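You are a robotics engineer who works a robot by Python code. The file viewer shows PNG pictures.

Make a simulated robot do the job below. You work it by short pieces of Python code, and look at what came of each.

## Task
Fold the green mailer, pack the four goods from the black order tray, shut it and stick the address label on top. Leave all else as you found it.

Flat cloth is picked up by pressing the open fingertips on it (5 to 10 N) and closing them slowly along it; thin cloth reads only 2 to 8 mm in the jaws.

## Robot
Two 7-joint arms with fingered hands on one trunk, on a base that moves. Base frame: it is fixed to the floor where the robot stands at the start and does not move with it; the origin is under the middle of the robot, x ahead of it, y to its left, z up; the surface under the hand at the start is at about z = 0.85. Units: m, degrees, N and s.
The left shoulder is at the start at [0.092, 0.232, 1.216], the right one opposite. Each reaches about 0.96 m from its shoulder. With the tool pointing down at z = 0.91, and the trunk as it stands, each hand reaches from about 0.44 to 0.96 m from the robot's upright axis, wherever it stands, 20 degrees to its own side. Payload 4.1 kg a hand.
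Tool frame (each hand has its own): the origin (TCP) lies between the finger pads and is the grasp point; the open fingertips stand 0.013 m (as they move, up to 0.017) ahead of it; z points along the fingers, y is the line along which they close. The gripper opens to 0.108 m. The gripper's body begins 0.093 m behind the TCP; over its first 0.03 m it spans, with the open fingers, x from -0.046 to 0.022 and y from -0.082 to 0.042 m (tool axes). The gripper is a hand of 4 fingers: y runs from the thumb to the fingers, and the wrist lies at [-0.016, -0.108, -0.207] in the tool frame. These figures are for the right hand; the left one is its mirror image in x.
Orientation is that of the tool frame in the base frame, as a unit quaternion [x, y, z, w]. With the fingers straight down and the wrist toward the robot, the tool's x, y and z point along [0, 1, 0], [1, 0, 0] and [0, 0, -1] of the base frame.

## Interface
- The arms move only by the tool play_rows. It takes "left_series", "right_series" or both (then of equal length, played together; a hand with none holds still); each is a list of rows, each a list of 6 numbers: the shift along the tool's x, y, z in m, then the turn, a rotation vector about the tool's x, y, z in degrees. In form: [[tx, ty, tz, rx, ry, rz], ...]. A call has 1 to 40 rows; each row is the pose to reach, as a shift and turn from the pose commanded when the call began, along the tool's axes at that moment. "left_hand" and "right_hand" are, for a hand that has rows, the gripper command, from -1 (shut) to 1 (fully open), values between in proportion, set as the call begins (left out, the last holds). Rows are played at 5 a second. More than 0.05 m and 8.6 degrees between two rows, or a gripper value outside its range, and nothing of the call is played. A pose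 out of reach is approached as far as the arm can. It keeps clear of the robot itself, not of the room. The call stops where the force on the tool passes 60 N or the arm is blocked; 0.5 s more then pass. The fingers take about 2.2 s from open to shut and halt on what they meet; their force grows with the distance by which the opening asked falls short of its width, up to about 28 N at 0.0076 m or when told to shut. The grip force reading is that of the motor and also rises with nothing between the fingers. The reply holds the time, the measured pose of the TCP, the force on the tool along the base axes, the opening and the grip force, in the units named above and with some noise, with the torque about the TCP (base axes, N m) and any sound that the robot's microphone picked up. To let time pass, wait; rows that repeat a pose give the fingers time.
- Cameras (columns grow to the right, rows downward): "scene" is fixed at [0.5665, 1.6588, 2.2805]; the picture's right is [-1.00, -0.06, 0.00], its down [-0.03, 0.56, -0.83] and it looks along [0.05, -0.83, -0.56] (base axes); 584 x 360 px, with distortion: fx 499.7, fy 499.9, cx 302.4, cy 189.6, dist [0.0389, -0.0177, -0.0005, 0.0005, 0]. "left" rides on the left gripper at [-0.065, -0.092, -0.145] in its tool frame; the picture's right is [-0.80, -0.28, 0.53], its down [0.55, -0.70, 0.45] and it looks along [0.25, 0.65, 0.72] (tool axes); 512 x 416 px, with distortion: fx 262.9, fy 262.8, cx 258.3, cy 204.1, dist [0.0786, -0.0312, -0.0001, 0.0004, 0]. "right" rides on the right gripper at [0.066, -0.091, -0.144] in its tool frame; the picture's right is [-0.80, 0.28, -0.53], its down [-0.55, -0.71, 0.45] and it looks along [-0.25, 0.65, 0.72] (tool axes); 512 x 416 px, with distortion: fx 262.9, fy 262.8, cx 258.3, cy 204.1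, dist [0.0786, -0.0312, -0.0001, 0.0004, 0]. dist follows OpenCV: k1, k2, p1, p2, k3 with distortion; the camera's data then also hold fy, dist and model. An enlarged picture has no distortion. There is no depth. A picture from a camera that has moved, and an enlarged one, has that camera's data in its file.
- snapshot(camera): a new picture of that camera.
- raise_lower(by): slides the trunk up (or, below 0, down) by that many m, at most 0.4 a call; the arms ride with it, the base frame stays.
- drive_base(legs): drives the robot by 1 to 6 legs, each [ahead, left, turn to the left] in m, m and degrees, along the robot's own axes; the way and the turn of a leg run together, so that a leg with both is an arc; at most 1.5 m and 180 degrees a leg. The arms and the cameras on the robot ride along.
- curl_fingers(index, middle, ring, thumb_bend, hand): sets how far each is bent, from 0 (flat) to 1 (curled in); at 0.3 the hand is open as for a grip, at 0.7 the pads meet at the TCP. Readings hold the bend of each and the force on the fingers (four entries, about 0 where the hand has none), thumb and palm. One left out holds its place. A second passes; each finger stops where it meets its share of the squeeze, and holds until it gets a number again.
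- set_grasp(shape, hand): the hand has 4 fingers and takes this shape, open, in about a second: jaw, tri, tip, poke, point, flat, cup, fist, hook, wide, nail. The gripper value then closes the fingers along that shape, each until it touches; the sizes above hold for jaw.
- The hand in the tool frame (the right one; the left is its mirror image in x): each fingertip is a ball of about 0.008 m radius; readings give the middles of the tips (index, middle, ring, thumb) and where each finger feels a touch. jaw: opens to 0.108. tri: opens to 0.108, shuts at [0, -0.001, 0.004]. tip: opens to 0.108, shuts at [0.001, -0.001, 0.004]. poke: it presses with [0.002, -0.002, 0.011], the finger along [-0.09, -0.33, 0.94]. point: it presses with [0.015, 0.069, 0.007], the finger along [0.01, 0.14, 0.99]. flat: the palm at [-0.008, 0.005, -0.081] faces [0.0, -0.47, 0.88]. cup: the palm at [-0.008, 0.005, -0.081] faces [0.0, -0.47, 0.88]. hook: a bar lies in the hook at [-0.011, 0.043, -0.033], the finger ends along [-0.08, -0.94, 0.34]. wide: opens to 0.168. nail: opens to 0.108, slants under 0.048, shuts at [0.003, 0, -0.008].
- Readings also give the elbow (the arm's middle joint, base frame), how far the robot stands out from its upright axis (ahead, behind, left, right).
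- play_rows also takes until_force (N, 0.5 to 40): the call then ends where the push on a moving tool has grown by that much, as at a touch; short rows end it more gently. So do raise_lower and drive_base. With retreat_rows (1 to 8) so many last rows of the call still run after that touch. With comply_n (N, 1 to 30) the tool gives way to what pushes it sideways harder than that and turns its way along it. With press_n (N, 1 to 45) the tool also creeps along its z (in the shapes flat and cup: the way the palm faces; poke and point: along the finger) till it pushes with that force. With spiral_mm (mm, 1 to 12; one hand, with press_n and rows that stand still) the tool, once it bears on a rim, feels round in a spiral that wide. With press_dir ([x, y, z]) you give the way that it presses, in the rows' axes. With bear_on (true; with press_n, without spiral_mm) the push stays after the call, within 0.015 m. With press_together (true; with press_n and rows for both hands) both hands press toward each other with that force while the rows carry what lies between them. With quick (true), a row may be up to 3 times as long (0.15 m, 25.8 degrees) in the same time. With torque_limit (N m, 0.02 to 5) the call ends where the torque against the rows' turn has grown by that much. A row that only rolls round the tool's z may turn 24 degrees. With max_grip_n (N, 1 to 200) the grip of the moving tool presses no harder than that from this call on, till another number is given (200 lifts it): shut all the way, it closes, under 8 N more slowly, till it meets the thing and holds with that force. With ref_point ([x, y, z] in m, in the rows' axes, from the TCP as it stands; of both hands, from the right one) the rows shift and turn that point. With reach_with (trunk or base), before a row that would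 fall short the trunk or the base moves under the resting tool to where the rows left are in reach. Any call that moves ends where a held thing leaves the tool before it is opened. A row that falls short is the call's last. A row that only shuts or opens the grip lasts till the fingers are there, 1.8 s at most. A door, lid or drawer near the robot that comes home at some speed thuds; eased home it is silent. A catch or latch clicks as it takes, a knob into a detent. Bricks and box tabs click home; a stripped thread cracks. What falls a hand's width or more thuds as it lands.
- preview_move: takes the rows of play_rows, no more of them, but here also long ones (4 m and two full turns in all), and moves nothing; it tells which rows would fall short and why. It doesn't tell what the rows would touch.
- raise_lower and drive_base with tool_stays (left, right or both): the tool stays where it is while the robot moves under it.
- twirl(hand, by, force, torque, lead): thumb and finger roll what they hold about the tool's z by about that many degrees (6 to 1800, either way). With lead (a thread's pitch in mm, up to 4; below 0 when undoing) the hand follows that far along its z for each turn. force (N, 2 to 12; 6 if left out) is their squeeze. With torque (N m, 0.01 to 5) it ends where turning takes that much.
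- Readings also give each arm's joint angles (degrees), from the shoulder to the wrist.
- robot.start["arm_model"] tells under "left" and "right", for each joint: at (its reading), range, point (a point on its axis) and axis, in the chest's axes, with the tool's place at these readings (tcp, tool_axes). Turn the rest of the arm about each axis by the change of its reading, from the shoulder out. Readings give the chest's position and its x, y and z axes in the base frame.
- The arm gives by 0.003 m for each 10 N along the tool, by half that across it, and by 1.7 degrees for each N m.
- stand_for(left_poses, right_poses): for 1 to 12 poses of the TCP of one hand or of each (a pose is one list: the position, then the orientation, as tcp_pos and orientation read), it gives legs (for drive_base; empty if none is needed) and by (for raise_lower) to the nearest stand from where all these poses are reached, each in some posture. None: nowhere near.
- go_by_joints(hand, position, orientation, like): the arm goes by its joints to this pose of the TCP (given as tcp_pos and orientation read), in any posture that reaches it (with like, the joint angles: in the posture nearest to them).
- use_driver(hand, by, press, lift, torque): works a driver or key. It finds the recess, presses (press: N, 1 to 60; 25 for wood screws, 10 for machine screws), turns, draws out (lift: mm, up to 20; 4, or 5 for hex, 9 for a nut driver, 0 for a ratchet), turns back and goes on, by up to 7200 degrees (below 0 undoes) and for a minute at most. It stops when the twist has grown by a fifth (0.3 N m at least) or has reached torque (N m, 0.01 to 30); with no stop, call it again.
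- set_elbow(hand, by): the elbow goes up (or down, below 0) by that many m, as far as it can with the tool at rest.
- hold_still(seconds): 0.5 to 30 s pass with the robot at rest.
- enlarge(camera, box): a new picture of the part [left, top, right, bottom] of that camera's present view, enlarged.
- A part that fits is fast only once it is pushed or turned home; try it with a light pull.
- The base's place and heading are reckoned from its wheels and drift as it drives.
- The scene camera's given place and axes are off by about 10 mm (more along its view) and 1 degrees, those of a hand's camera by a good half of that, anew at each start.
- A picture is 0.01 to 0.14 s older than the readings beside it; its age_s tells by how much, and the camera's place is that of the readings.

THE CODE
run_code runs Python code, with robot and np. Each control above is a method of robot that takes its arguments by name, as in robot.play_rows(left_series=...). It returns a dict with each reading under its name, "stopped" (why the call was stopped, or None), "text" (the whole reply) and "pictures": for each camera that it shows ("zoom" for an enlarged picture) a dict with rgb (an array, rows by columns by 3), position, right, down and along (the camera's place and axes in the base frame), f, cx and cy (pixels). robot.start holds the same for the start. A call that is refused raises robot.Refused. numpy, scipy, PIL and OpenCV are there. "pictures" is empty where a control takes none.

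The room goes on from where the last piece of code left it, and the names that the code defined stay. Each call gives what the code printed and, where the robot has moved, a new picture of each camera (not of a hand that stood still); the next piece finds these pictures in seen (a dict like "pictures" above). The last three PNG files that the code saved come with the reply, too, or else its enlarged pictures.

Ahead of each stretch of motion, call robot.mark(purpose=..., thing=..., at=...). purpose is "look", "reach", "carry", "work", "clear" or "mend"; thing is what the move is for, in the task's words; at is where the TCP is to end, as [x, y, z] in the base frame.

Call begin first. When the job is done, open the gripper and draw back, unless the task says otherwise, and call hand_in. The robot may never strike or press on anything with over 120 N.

Request:
begin()

```text
The code runs in /workdir/runs/start0.
time: 0.0
left_tcp_pos: [0.6715, -0.0575, 1.1158]
left_orientation: [0.707, 0.707, -0.001, -0.002]
left_force: [0.9, 0.2, 0.2]
left_moment: [-0.01, -0.03, 0.01]
left_grip_width: 0.1077
left_finger_force: 0.0
left_shape: jaw
left_bend: [0.3, 0.3, 0.3, 0.3]
left_finger forces: [0.1, 0.0, 0.0, 0.0, 0.0, 0.0]
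left_fingertips: [[-0.0085, 0.0615, 0.0045], [0.0102, 0.0613, 0.0038], [0.0279, 0.0618, 0.0001], [0.0066, -0.0608, 0.0015]]
left_joint angles: [93.8, 31.9, -70.5, 101.1, 61.3, -90.7, 87.6]
left_elbow: [0.4669, 0.29, 1.2702]
right_tcp_pos: [0.4205, -0.527, 1.041]
right_orientation: [0.707, 0.707, 0.0, -0.001]
right_force: [-0.1, 0.2, 0.6]
right_moment: [-0.02, 0.0, 0.0]
right_grip_width: 0.1077
right_finger_force: 0.1
right_shape: jaw
right_bend: [0.3, 0.3, 0.3, 0.3]
right_finger forces: [0.0, 0.0, 0.1, 0.0, 0.0, 0.0]
right_fingertips: [[0.0098, 0.0602, 0.0042], [-0.0098, 0.0621, 0.004], [-0.0279, 0.0625, 0.0], [-0.0074, -0.0613, 0.0018]]
right_joint angles: [16.9, 137.4, -60.2, 124.4, -10.4, 6.9, 126.2]
right_elbow: [0.039, -0.5184, 1.4536]
trunk travel left (down, up): [-0.7, 0.24]
robot x, y, heading: [-0.0019, -0.0008, -0.2]
stands out: [0.754, 0.289, 0.339, 0.637]
chest position: [0.0038, -0.0029, 1.1937]
chest axes: [[1.0, 0.0, -0.0033], [0.0, 1.0, 0.002], [0.0033, -0.002, 1.0]]
at 0 s; pictures: scene, right, left
```

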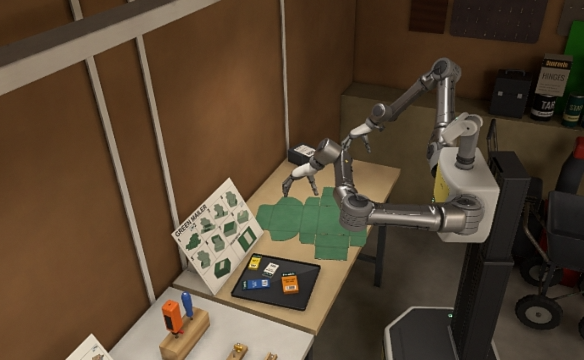

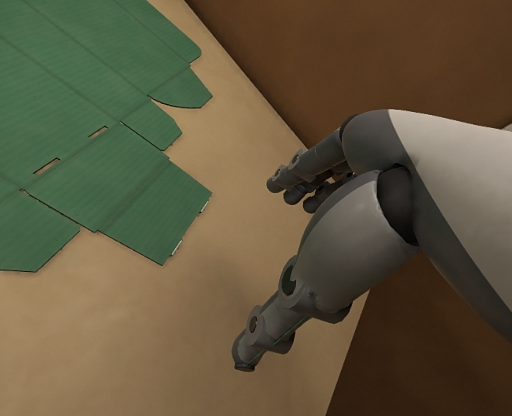

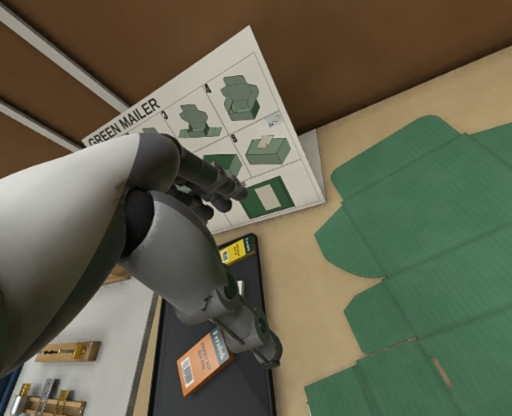

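```python
from PIL import Image
import cv2
print(robot.start.keys())
print({k:(v if k!='rgb' else v.shape) for k,v in robot.start['pictures']['scene'].items()})
def save(p,name):
    Image.fromarray(np.asarray(p['rgb']).astype(np.uint8)).save(name)
z1=robot.enlarge(camera='scene',box=[165,170,275,300])['pictures']['zoom']
z2=robot.enlarge(camera='scene',box=[240,135,410,275])['pictures']['zoom']
z3=robot.enlarge(camera='scene',box=[225,240,335,320])['pictures']['zoom']
print(z1['rgb'].shape,z2['rgb'].shape,z3['rgb'].shape)
```

```text
dict_keys(['stopped', 'text', 'time', 'left_tcp_pos', 'left_orientation', 'left_force', 'left_moment', 'left_grip_width', 'left_finger_force', 'left_shape', 'left_bend', 'left_finger forces', 'left_fingertips', 'left_joint angles', 'left_elbow', 'right_tcp_pos', 'right_orientation', 'right_force', 'right_moment', 'right_grip_width', 'right_finger_force', 'right_shape', 'right_bend', 'right_finger forces', 'right_fingertips', 'right_joint angles', 'right_elbow', 'trunk travel left (down, up)', 'robot x, y, heading', 'stands out', 'chest position', 'chest axes', 'pictures', 'arm_model'])
{'position': array([0.5665, 1.6588, 2.2805]), 'right': array([-0.9984, -0.0567,  0.    ]), 'down': array([-0.0318,  0.5604, -0.8276]), 'along': array([ 0.0469, -0.8262, -0.5613]), 'f': 499.7, 'cx': 302.4, 'cy': 189.6, 'fy': 499.9, 'dist': array([ 0.0389, -0.0177, -0.0005,  0.0005,  0.    ]), 'model': 'radial', 'age_s': 0.035, 'rgb': (360, 584, 3)}
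(359, 584, 3) (359, 584, 3) (359, 584, 3)
at 0 s; pictures: 002_zoom.png, 003_zoom.png, 004_zoom.png
```

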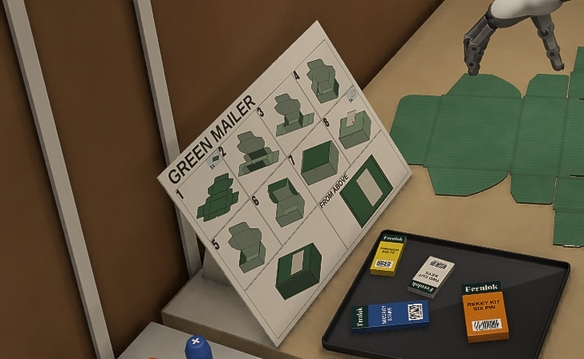

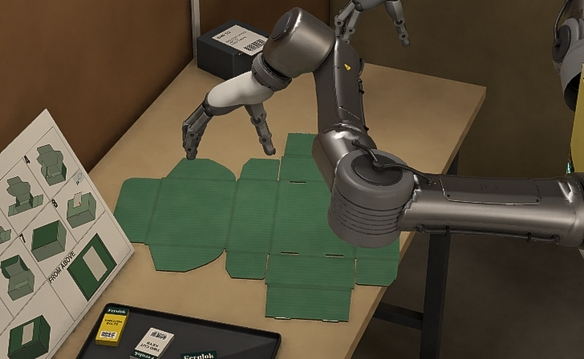

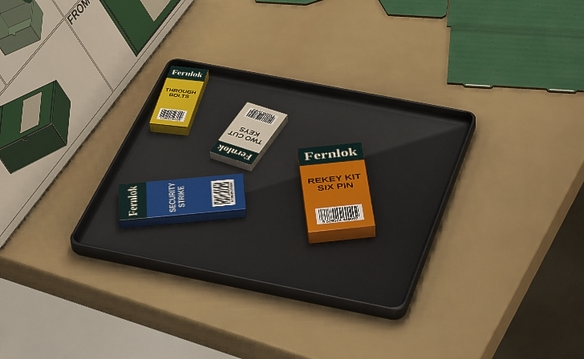

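```python
def undist_pts(p,uv):
    uv=np.atleast_2d(np.asarray(uv,float))
    fy=p.get('fy',p['f'])
    if 'dist' in p and p['dist'] is not None and np.any(p['dist']):
        K=np.array([[p['f'],0,p['cx']],[0,fy,p['cy']],[0,0,1]])
        return cv2.undistortPoints(uv.reshape(-1,1,2),K,np.asarray(p['dist'],float)).reshape(-1,2)
    return np.c_[(uv[:,0]-p['cx'])/p['f'],(uv[:,1]-p['cy'])/fy]
def camR(p): return np.c_[p['right'],p['down'],p['along']]
def ray(p,uv):
    n=undist_pts(p,uv); d=np.c_[n,np.ones(len(n))]@camR(p).T
    return d/np.linalg.norm(d,axis=1)[:,None]
def onz(p,uv,z):
    d=ray(p,uv); o=np.asarray(p['position']); t=(z-o[2])/d[:,2]
    return o+d*t[:,None]
def proj(p,P):
    P=np.atleast_2d(np.asarray(P,float)); c=(P-p['position'])@camR(p)
    x=c[:,0]/c[:,2]; y=c[:,1]/c[:,2]
    if 'dist' in p and p['dist'] is not None and np.any(p['dist']):
        k1,k2,p1,p2,k3=p['dist']; r2=x*x+y*y; r2c=np.minimum(r2,2.2); s=1+k1*r2c+k2*r2c**2+k3*r2c**3
        x,y=x*s+2*p1*x*y+p2*(r2+2*x*x), y*s+p1*(r2+2*y*y)+2*p2*x*y
    out=np.c_[p['f']*x+p['cx'],p.get('fy',p['f'])*y+p['cy']]
    out[c[:,2]<=0]=-1e4
    return out
def mosaic(cam,box,sub=(60,37)):
    pass
a=robot.enlarge(camera='scene',box=[165,175,265,237])['pictures']['zoom']
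b=robot.enlarge(camera='scene',box=[170,220,270,298])['pictures']['zoom']
print({k:v for k,v in a.items() if k!='rgb'})
def plane_img(ps,O,U,V,W,H):
    # sample plane O+u*U+v*V
    uu,vv=np.meshgrid(np.linspace(0,1,W),np.linspace(0,1,H))
    P=O+uu.reshape(-1,1)*U+vv.reshape(-1,1)*V
    out=np.zeros((H,W,3),np.uint8)
    for p in ps:
        q=proj(p,P).astype(np.float32).reshape(H,W,2)
        im=cv2.remap(np.asarray(p['rgb']).astype(np.uint8),q[...,0],q[...,1],cv2.INTER_CUBIC)
        h,w=p['rgb'].shape[:2]
        m=(q[...,0]>1)&(q[...,0]<w-2)&(q[...,1]>1)&(q[...,1]<h-2)
        out[m]=im[m]
    return out
# card corners in z1
cs=np.array([[157,176],[317,20],[413,172],[279,348]],float)
B=onz(z1,cs[2:],0.85); print(B)
U=B[0]-B[1]
# top corners: on rays, such that rectangle
from scipy.optimize import least_squares
d=ray(z1,cs[:2]); o=z1['position']
def f(t):
    A0=o+d[0]*t[0]; A1=o+d[1]*t[1]
    return np.r_[(A1-A0)-U, (A0-B[1])@U*3]
t=least_squares(f,[2,2]).x; A0=o+d[0]*t[0]; A1=o+d[1]*t[1]; print(A0,A1)
im=plane_img([z1,b,a],A0,A1-A0,B[1]-A0,1400,1000)
Image.fromarray(im).save('card.png')
```

```text
{'position': array([0.5665, 1.6588, 2.2805]), 'right': array([-0.9984, -0.0567,  0.    ]), 'down': array([-0.0318,  0.5604, -0.8276]), 'along': array([ 0.0469, -0.8262, -0.5613]), 'f': 2897.5, 'cx': 797.7, 'cy': 84.6, 'age_s': 0.035}
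[[ 0.84069905 -0.09380404  0.85      ]
 [ 0.98133496  0.30548859  0.85      ]]
[1.1306076  0.25287358 1.11031086] [ 0.98699483 -0.14515104  1.10729417]
at 0 s; pictures: card.png
```

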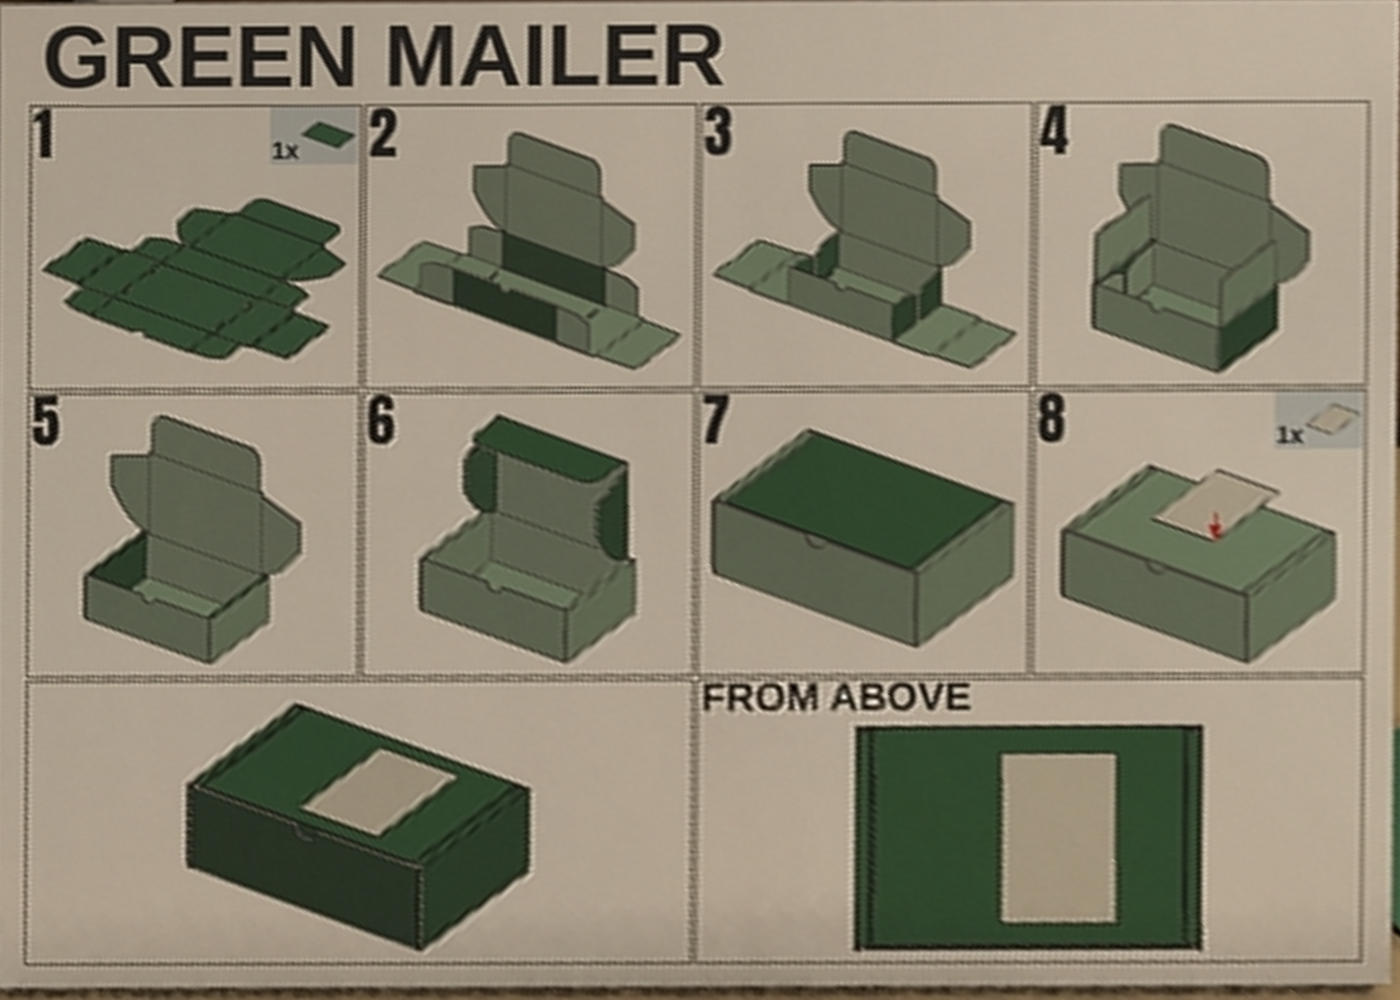

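```python
def tiles(cam,box,nx,ny):
    l,t,r,b=box; out=[]
    w=(r-l)/nx; h=(b-t)/ny
    W,H=(584,360) if cam=='scene' else (512,416)
    for i in range(nx):
        for j in range(ny):
            bx=[max(0,int(l+i*w-3)),max(0,int(t+j*h-3)),min(W,int(l+(i+1)*w+3)),min(H,int(t+(j+1)*h+3))]
            out.append(robot.enlarge(camera=cam,box=bx)['pictures']['zoom'])
    return out
def ortho(ps,x0,x1,y0,y1,z,res=0.001,grid=0.05,name=None):
    # image: up = +x, left = +y
    W=int(round((y1-y0)/res))+1; H=int(round((x1-x0)/res))+1
    im=plane_img(ps,np.array([x1,y1,z]),np.array([0,y0-y1,0]),np.array([x0-x1,0,0]),W,H).copy()
    if grid:
        for x in np.arange(np.ceil(x0/grid-1e-6)*grid,x1+1e-6,grid):
            r=int(round((x1-x)/res))
            for y in np.arange(np.ceil(y0/grid-1e-6)*grid,y1+1e-6,grid):
                c=int(round((y1-y)/res)); cv2.drawMarker(im,(c,r),(255,255,0),cv2.MARKER_CROSS,7,1)
            cv2.putText(im,'%.2f'%x,(2,r+4),cv2.FONT_HERSHEY_SIMPLEX,0.4,(255,255,255),1)
        for y in np.arange(np.ceil(y0/grid-1e-6)*grid,y1+1e-6,grid):
            c=int(round((y1-y)/res)); cv2.putText(im,'%.2f'%y,(c-16,12),cv2.FONT_HERSHEY_SIMPLEX,0.4,(255,255,255),1)
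    if name: Image.fromarray(im).save(name)
    return im
S0=tiles('scene',[220,135,410,335],2,4)
R0=tiles('right',[0,0,300,416],2,3)
L0=tiles('left',[130,60,512,416],3,3)
sp=robot.start['pictures']
ortho([sp['scene']]+S0,0.2,1.1,-0.95,0.4,0.85,name='o_s.png')
ortho([sp['right']]+R0,0.2,1.1,-0.95,0.4,0.85,name='o_r.png')
ortho([sp['left']]+L0,0.2,1.1,-0.95,0.4,0.85,name='o_l.png')
```

```text
at 0 s; pictures: o_s.png, o_r.png, o_l.png
```

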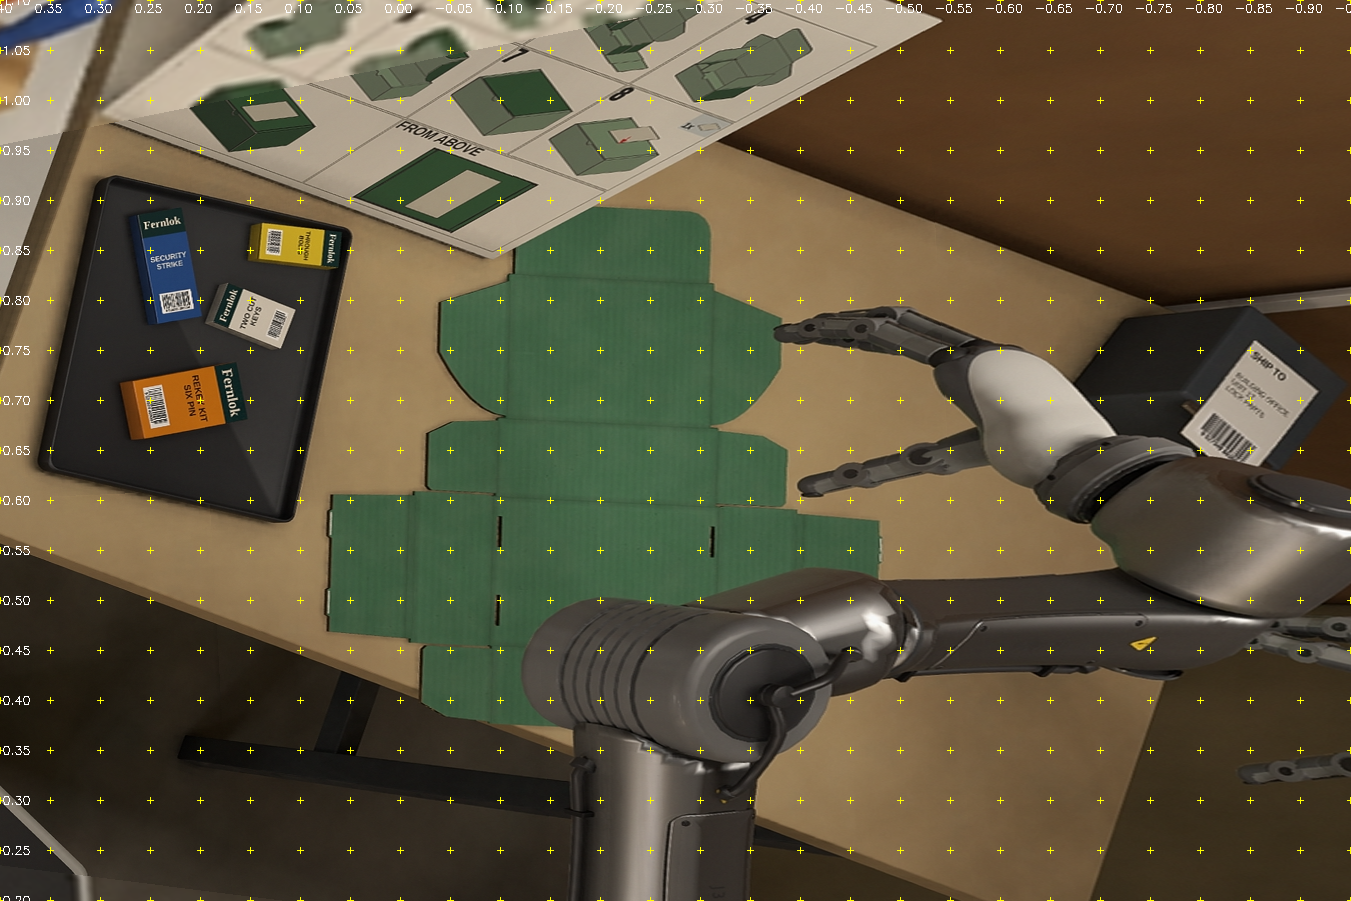

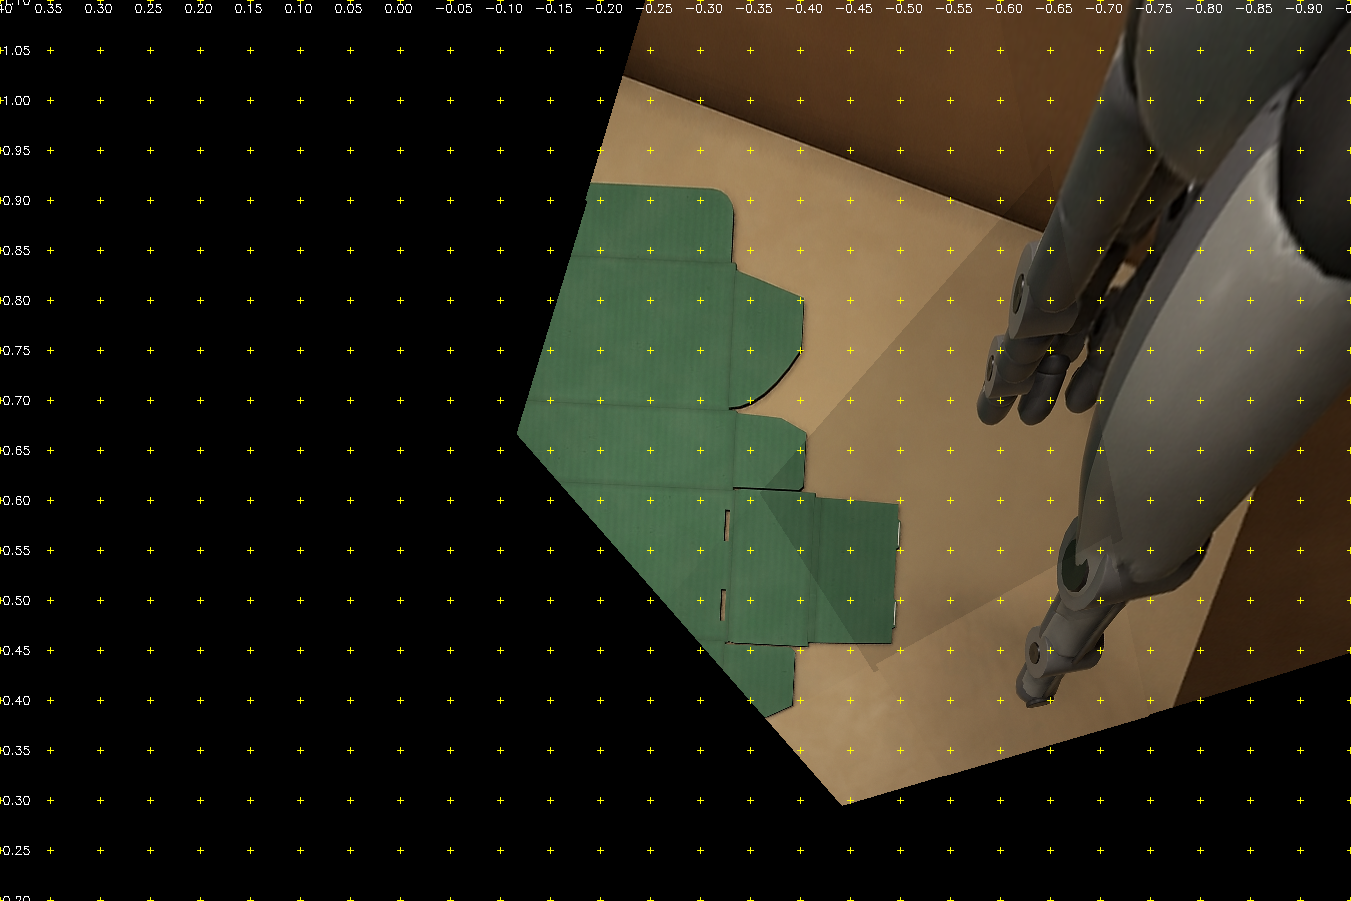

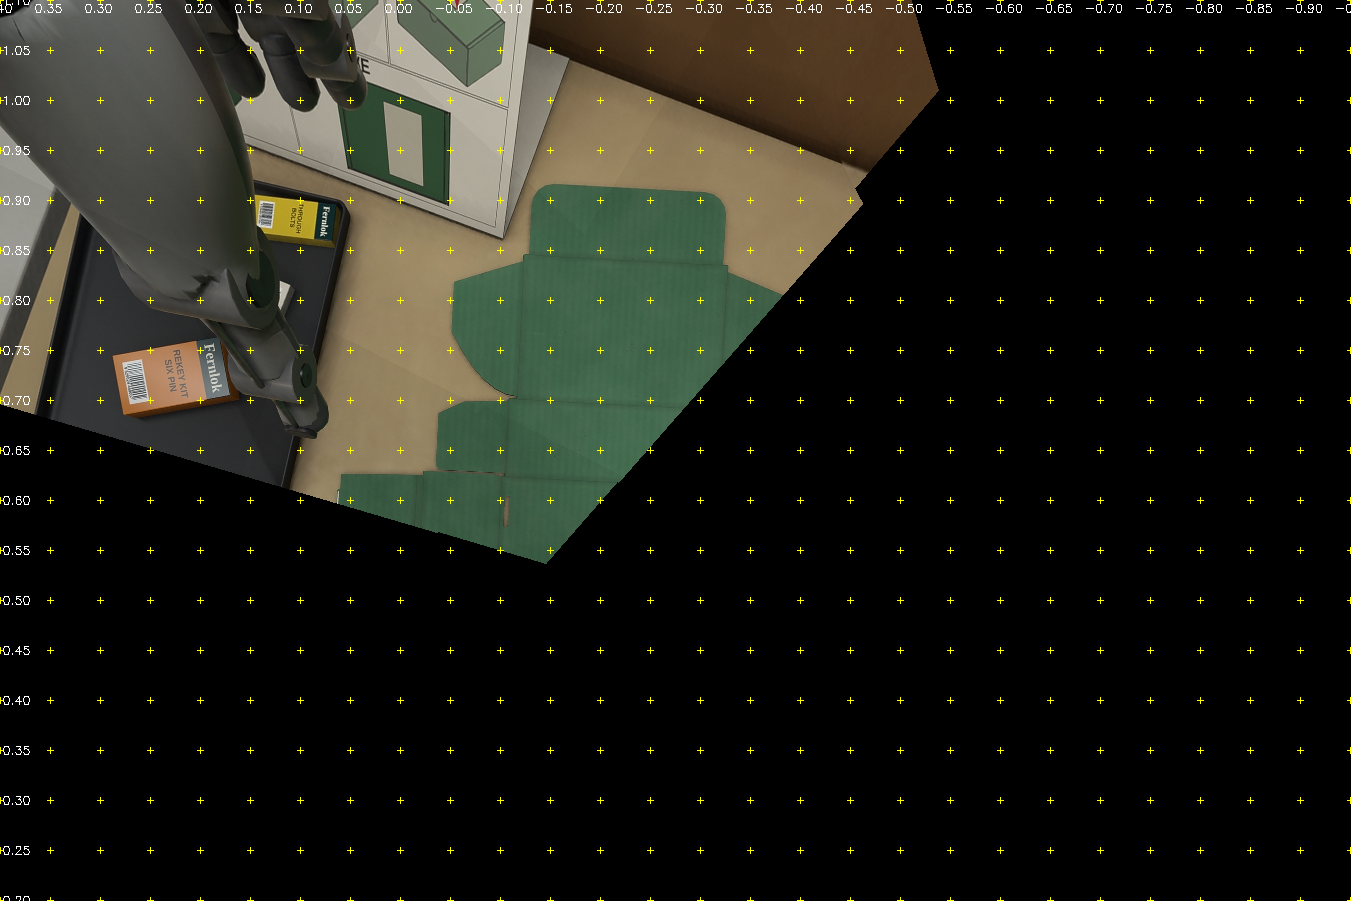

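```python
a=robot.enlarge(camera='right',box=[90,150,230,275])['pictures']['zoom']
b=robot.enlarge(camera='right',box=[110,50,230,170])['pictures']['zoom']
c=robot.enlarge(camera='scene',box=[300,225,375,270])['pictures']['zoom']
```

```text
at 0 s; pictures: 030_zoom.png, 031_zoom.png, 032_zoom.png
```

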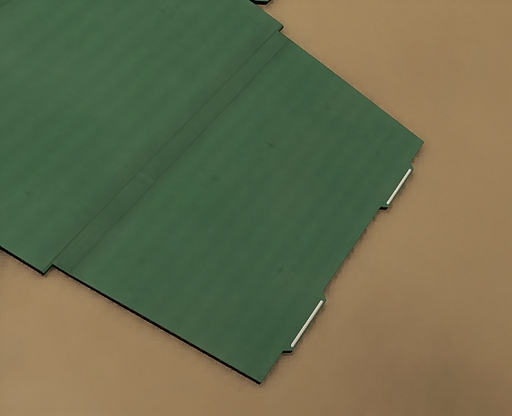

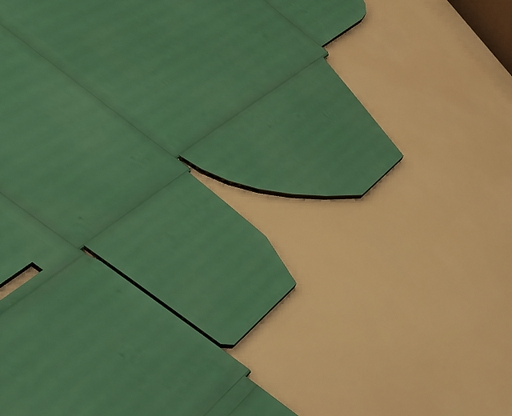

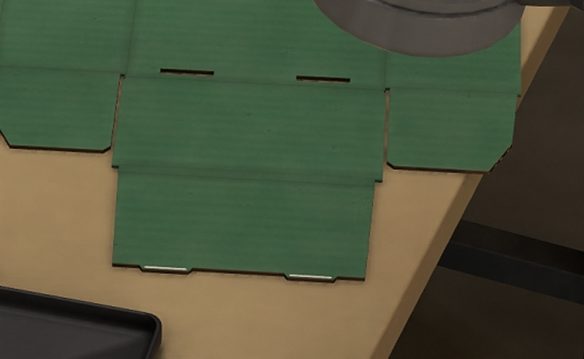

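```python
a=robot.enlarge(camera='scene',box=[280,135,335,172])['pictures']['zoom']
b=robot.enlarge(camera='right',box=[0,140,130,280])['pictures']['zoom']
c=robot.enlarge(camera='left',box=[295,260,470,416])['pictures']['zoom']
print(robot.start['arm_model'])
```

```text
{'left': {'at': [93.85, 31.86, -70.53, 101.08, 61.31, -90.72, 87.64], 'range': [[-66.0, 170.0], [-23.0, 147.0], [-147.0, 147.0], [2.0, 144.0], [-164.0, 164.0], [-115.0, 115.0], [-172.0, 172.0]], 'point': [[0.0661, 0.168, 0.0002], [0.0877, 0.2348, 0.0223], [0.1985, 0.2604, 0.0383], [0.4639, 0.2894, 0.0778], [0.4978, 0.1849, 0.0866], [0.5555, -0.0365, 0.1346], [0.5888, -0.0366, 0.0908]], 'axis': [[0.001, -0.9559, -0.2936], [-0.0702, -0.293, 0.9535], [-0.9648, -0.223, -0.1396], [0.1507, -0.0336, -0.988], [-0.0261, 0.9989, -0.038], [-0.7945, -0.0438, -0.6057], [-0.6063, 0.0018, 0.7952]], 'slides': [False, False, False, False, False, False, False], 'tcp': [0.6649, -0.0532, -0.0717], 'tool_axes': [[-0.0009, 1.0, -0.003], [1.0, 0.0009, 0.0056], [0.0056, -0.003, -1.0]]}, 'right': {'at': [16.92, 137.4, -60.16, 124.37, -10.44, 6.91, 126.16], 'range': [[-66.0, 170.0], [-23.0, 147.0], [-147.0, 147.0], [2.0, 144.0], [-164.0, 164.0], [-115.0, 115.0], [-172.0, 172.0]], 'point': [[0.0661, -0.1633, 0.0008], [0.0724, -0.2366, 0.0019], [0.0553, -0.315, 0.0842], [0.0373, -0.5162, 0.263], [0.1154, -0.555, 0.1955], [0.305, -0.5387, 0.0597], [0.3383, -0.5389, 0.016]], 'axis': [[-0.001, -0.9548, 0.2974], [-0.9558, -0.0866, -0.2811], [-0.1488, -0.6819, 0.7161], [0.7028, 0.4365, 0.5617], [0.6582, -0.0995, -0.7462], [0.6423, 0.5913, 0.4877], [0.6061, -0.0024, -0.7954]], 'slides': [False, False, False, False, False, False, False], 'tcp': [0.4144, -0.5232, -0.1467], 'tool_axes': [[0.0003, 1.0, -0.0029], [1.0, -0.0002, 0.0054], [0.0054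, -0.0029, -1.0]]}}
at 0 s; pictures: 033_zoom.png, 034_zoom.png, 035_zoom.png
```

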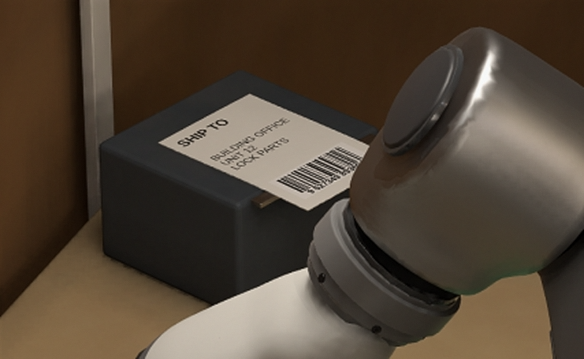

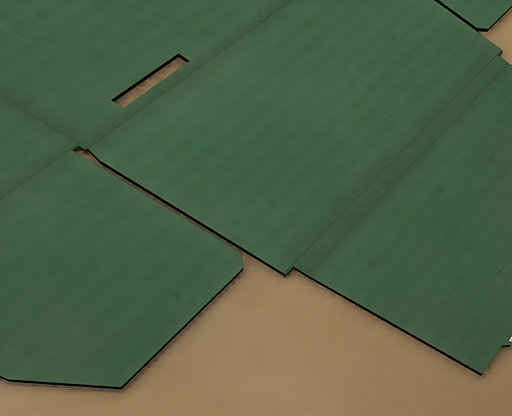

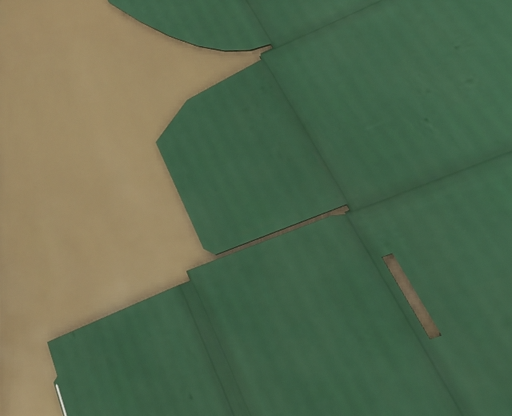

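```python
R1=tiles('right',[0,0,230,280],3,4)
L1=tiles('left',[300,105,512,416],3,4)
S1=tiles('scene',[250,180,375,265],2,2)
ortho([sp['right']]+R1,0.36,0.94,-0.52,-0.10,0.853,res=0.0004,grid=0.02,name='o_r.png')
ortho([sp['left']]+L1,0.52,0.94,-0.40,0.08,0.853,res=0.0004,grid=0.02,name='o_l.png')
ortho([sp['scene']]+S1,0.36,0.92,-0.50,0.10,0.853,res=0.0005,grid=0.02,name='o_s.png');
```

```text
at 0 s; pictures: o_r.png, o_l.png, o_s.png
```

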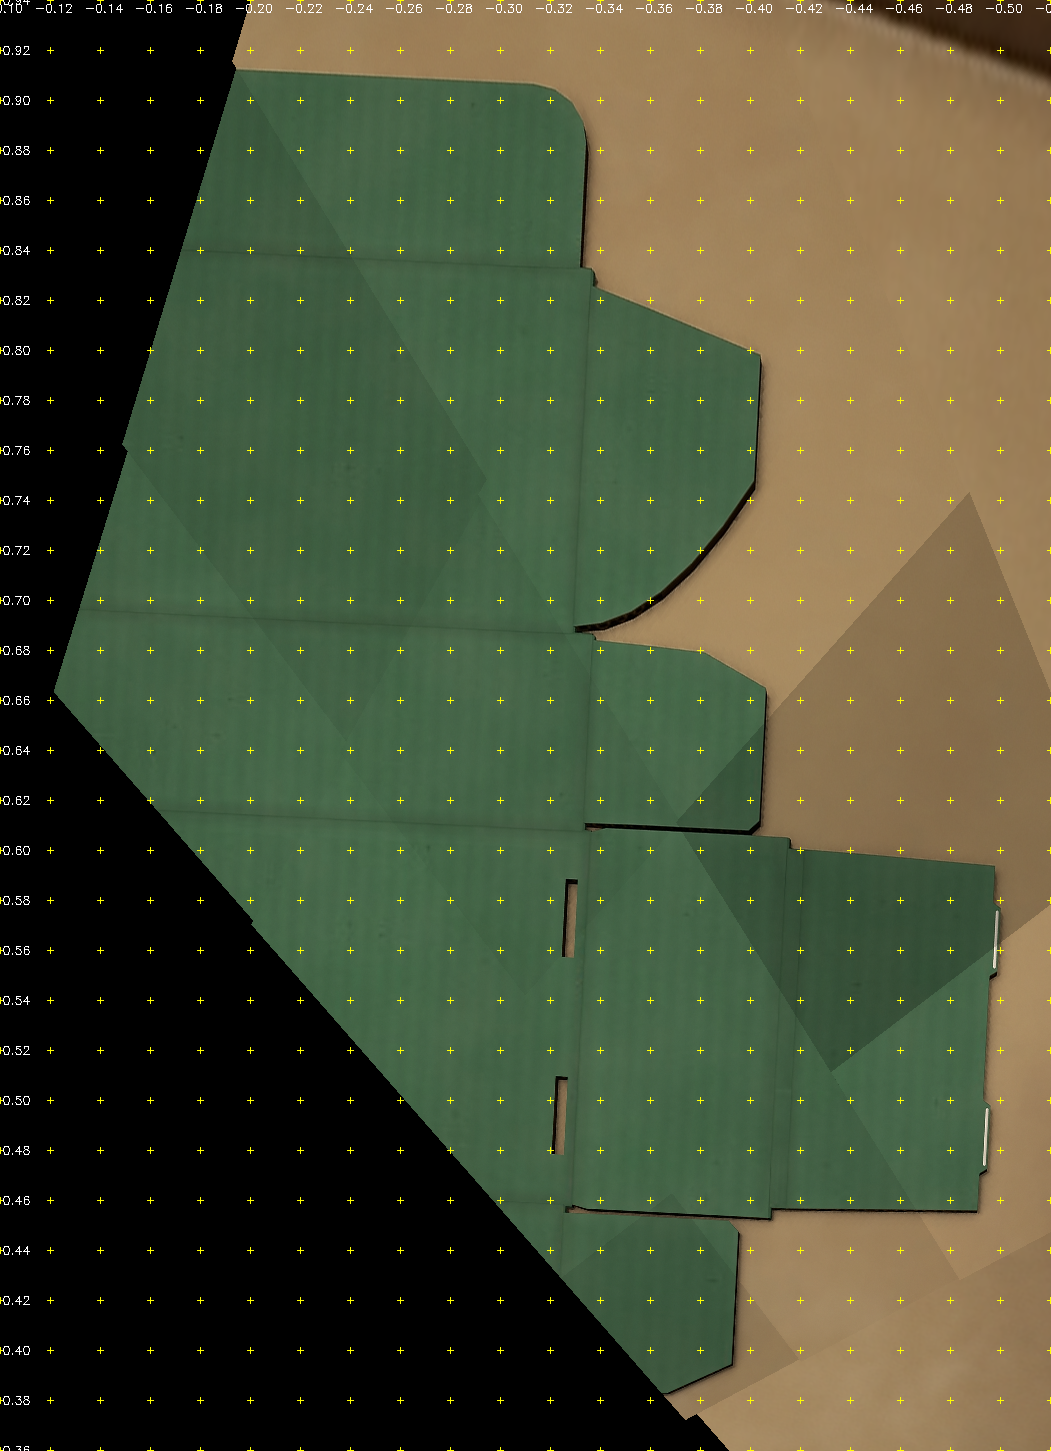

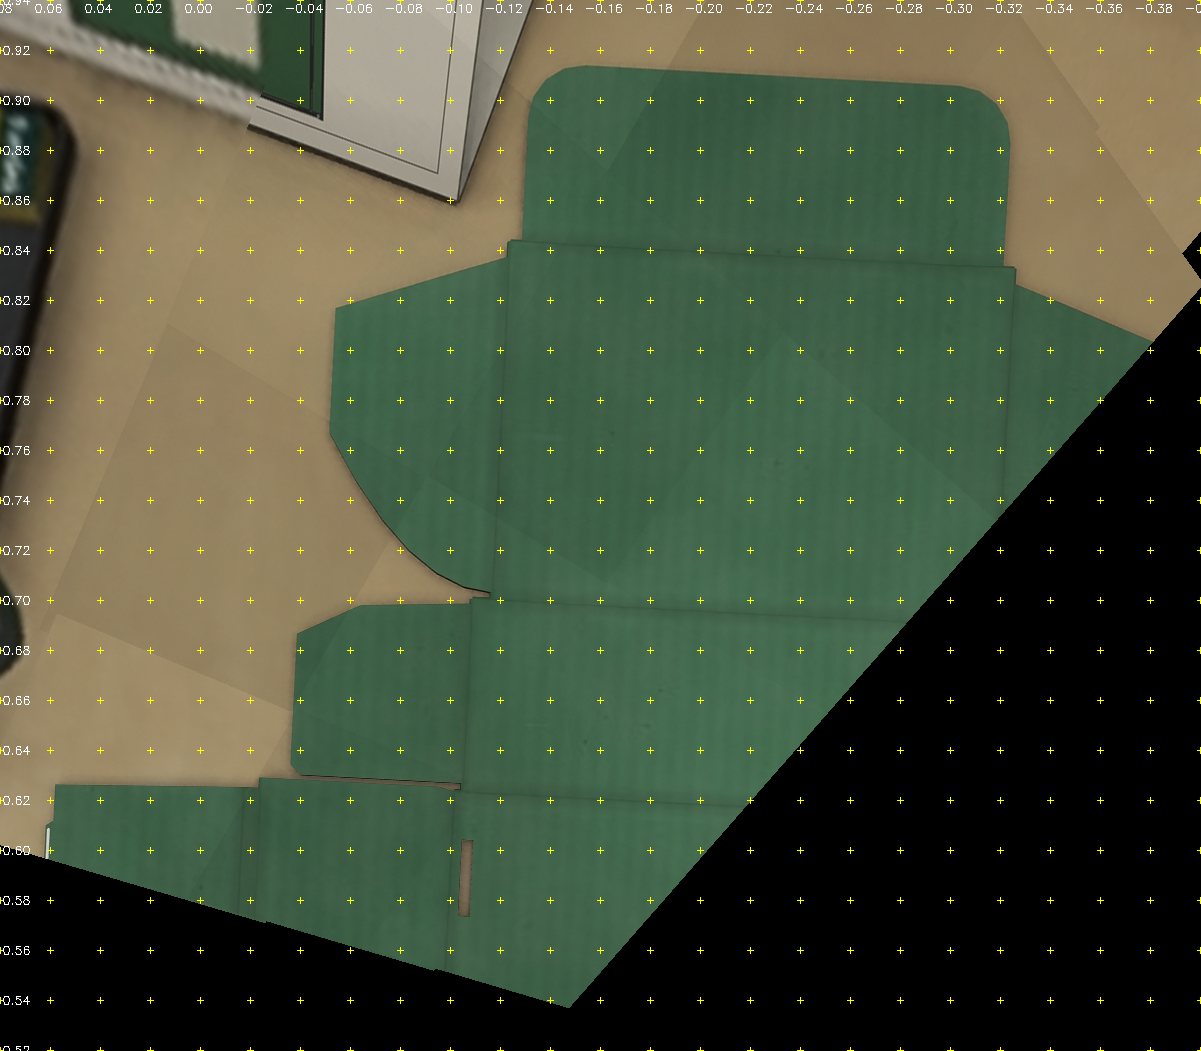

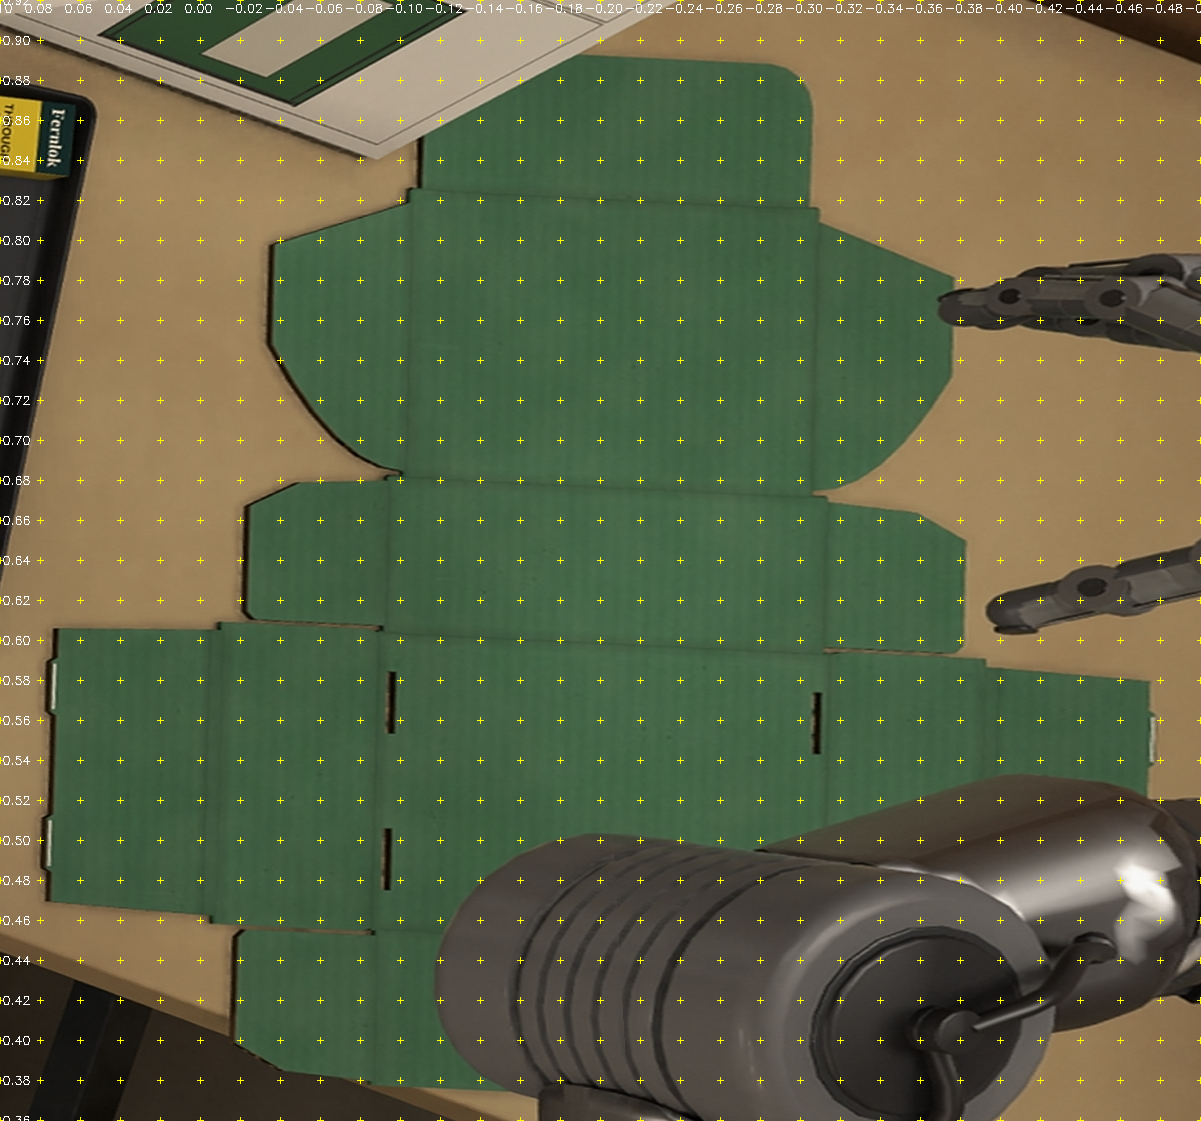

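```python
a=robot.enlarge(camera='right',box=[215,300,300,380])['pictures']['zoom']
b=robot.enlarge(camera='right',box=[255,140,355,225])['pictures']['zoom']
c=robot.enlarge(camera='scene',box=[272,150,345,205])['pictures']['zoom']
```

```text
at 0 s; pictures: 064_zoom.png, 065_zoom.png, 066_zoom.png
```

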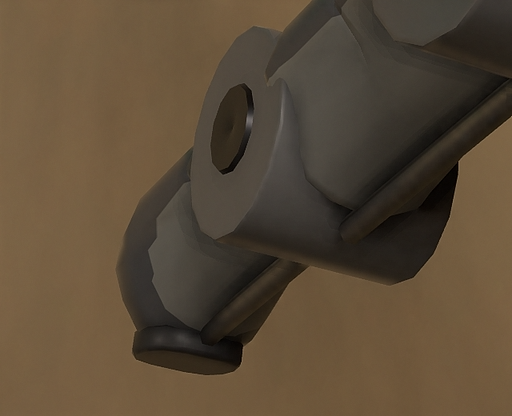

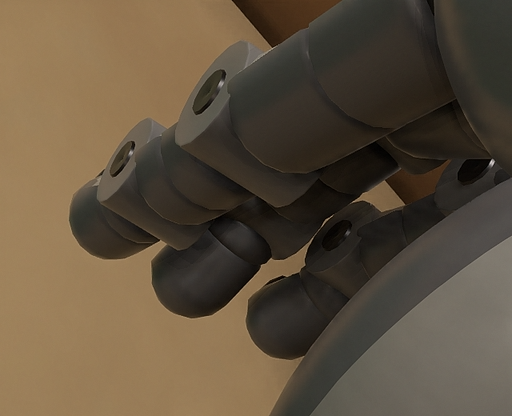

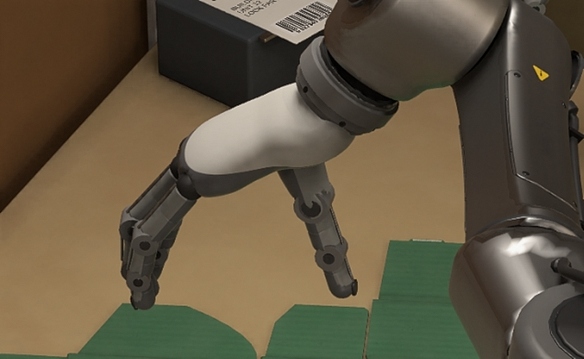

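```python
from scipy.spatial.transform import Rotation as Rot, Slerp
def oR(c,r): return [0.94-r*0.0004,-0.10-c*0.0004,0.853]
def oL(c,r): return [0.94-r*0.0004,0.08-c*0.0004,0.853]
def oS(c,r): return [0.92-r*0.0005,0.10-c*0.0005,0.853]
obs=[('right','tuckroot',-1,oR(581,267)),('right','dustfar',-1,oR(760,355)),('right','dustnear',-1,oR(754,483)),('right','earc1',-1,oR(706,652)),('right','earc2',-1,oR(766,688)),
('right','stepb',-1,oR(790,839)),('right','innb',-1,oR(995,866)),('right','innf',-1,oR(977,1210)),('right','stepf',-1,oR(771,1217)),('right','fearc2',-1,oR(732,1364)),('right','slotb',-1,oR(569.5,918.5)),('right','slotf',-1,oR(559.5,1115.5)),('right','lidc',-1,oR(593,268)),
('left','dustfar',1,oL(336,309)),('left','dustnear',1,oL(330,433)),('left','lidc',1,oL(510,240)),('left','lidc',-1,oL(1016,267)),('left','tuckroot',-1,oL(1004,266)),('left','tuckroot',1,oL(523,240)),
('left','earc1',1,oL(361,605)),('left','earc2',1,oL(297,634)),('left','stepb',1,oL(259,778)),('left','innb',1,oL(55,785)),('left','slotb',1,oL(465.5,878)),
('scene','dustfar',1,oS(274,244)),('scene','dustnear',1,oS(271,343)),('scene','dustfar',-1,oS(954,278)),('scene','dustnear',-1,oS(952,376)),('scene','lidc',1,oS(412,188)),('scene','lidc',-1,oS(819,208)),
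('scene','earc1',1,oS(299,484)),('scene','earc2',1,oS(249,507)),('scene','earc1',-1,oS(918,513)),('scene','earc2',-1,oS(966,541)),('scene','stepb',1,oS(221,622)),('scene','stepb',-1,oS(986,659)),
('scene','innb',1,oS(58,629)),('scene','innb',-1,oS(1150,681)),('scene','innf',1,oS(50,901)),('scene','stepf',1,oS(213,923)),('scene','fearc2',1,oS(235,1043)),('scene','slotb',1,oS(391,702.5)),('scene','slotf',1,oS(387,859)),('scene','slotb',-1,oS(817,723))]
names=sorted(set(o[1] for o in obs)); cams=['scene','left','right']
def corr(p,e):
    q=dict(p); R=camR(p); Rn=R@Rot.from_rotvec(e[3:]).as_matrix()
    q['position']=np.asarray(p['position'])+R@e[:3]; q['right'],q['down'],q['along']=Rn[:,0],Rn[:,1],Rn[:,2]
    return q
pix=[proj(sp[c],P)[0] for c,n,s,P in obs]
def unpack(x):
    return x[:4],{c:x[4+6*i:10+6*i] for i,c in enumerate(cams)},{n:x[22+2*i:24+2*i] for i,n in enumerate(names)}
def res(x):
    b,E,F=unpack(x); r=[]
    cc={c:corr(sp[c],E[c]) for c in cams}
    for (c,n,s,P),uv in zip(obs,pix):
        u,v=F[n]; v=v*s
        W=np.array([b[0]+np.cos(b[2])*u-np.sin(b[2])*v,b[1]+np.sin(b[2])*u+np.cos(b[2])*v])
        r+=list((onz(cc[c],uv,b[3])[0,:2]-W)/0.0005)
    for c in cams:
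        k=1 if c=='scene' else 0.55
        r+=list(E[c][:3]/(0.006*k))+list(E[c][3:]/np.radians(0.6*k))
    r+=[(b[3]-0.853)/0.005]
    for a_,b_ in [('stepb','stepf'),('innb','innf'),('slotb','slotf'),('earc2','fearc2')]:
        r+=[(F[a_][0]+F[b_][0])/0.0002,(F[a_][1]-F[b_][1])/0.0002]
    return np.array(r)
x0=np.r_[0.538,-0.215,-0.045,0.853,np.zeros(18),np.ones(2*len(names))*0.1]
sol=least_squares(res,x0); b,E,F=unpack(sol.x)
np.set_printoptions(precision=4,suppress=True,linewidth=150)
print(b,np.degrees(b[2]),np.sqrt(np.diag(np.linalg.inv(sol.jac.T@sol.jac)))[:4]); 
for c in cams: print(c,E[c][:3],np.degrees(E[c][3:]))
for n in names: print(n,F[n])
print(np.std(sol.fun[:2*len(obs)])*0.5,'mm')
```

```text
[ 0.5416 -0.2155 -0.052   0.8504] -2.9767273047626515 [0.0024 0.0024 0.0025 0.0024]
scene [ 0.0004  0.     -0.0008] [ 0.2454 -0.3716  0.9675]
left [ 0.0006 -0.0014 -0.0053] [ 0.0841  0.1039 -0.1357]
right [-0.0027 -0.0018  0.0034] [ 0.0329 -0.0961  0.132 ]
dustfar [0.2679 0.1723]
dustnear [0.2175 0.1723]
earc1 [0.148  0.1564]
earc2 [0.135  0.1813]
fearc2 [-0.135   0.1813]
innb [0.0686 0.2761]
innf [-0.0686  0.2762]
lidc [0.2997 0.1032]
slotb [0.0395 0.1075]
slotf [-0.0394  0.1075]
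stepb [0.0757 0.1937]
stepf [-0.0757  0.1938]
tuckroot [0.2999 0.0983]
0.23717435113643184 mm
at 0 s; pictures: none, as the robot has not moved
```

```python
CE={c:E[c].copy() for c in cams}
BL=dict(x=b[0],y=b[1],yaw=b[2])
def cS(p): return corr(p,CE['scene'])
T0=tiles('scene',[290,150,520,360],3,4)
ortho([cS(p) for p in [sp['scene']]+T0+S1],0.1,0.6,-0.85,0.35,0.85,res=0.001,grid=0.05,name='o_s.png')
ortho([cS(p) for p in [sp['scene']]+T0],-0.5,0.6,-1.2,0.4,0.0,res=0.0015,grid=0.1,name='o_f.png')
a=robot.enlarge(camera='scene',box=[340,200,520,360])['pictures']['zoom']; save(a,'z.png')
```

```text
at 0 s; pictures: o_s.png, o_f.png, z.png
```

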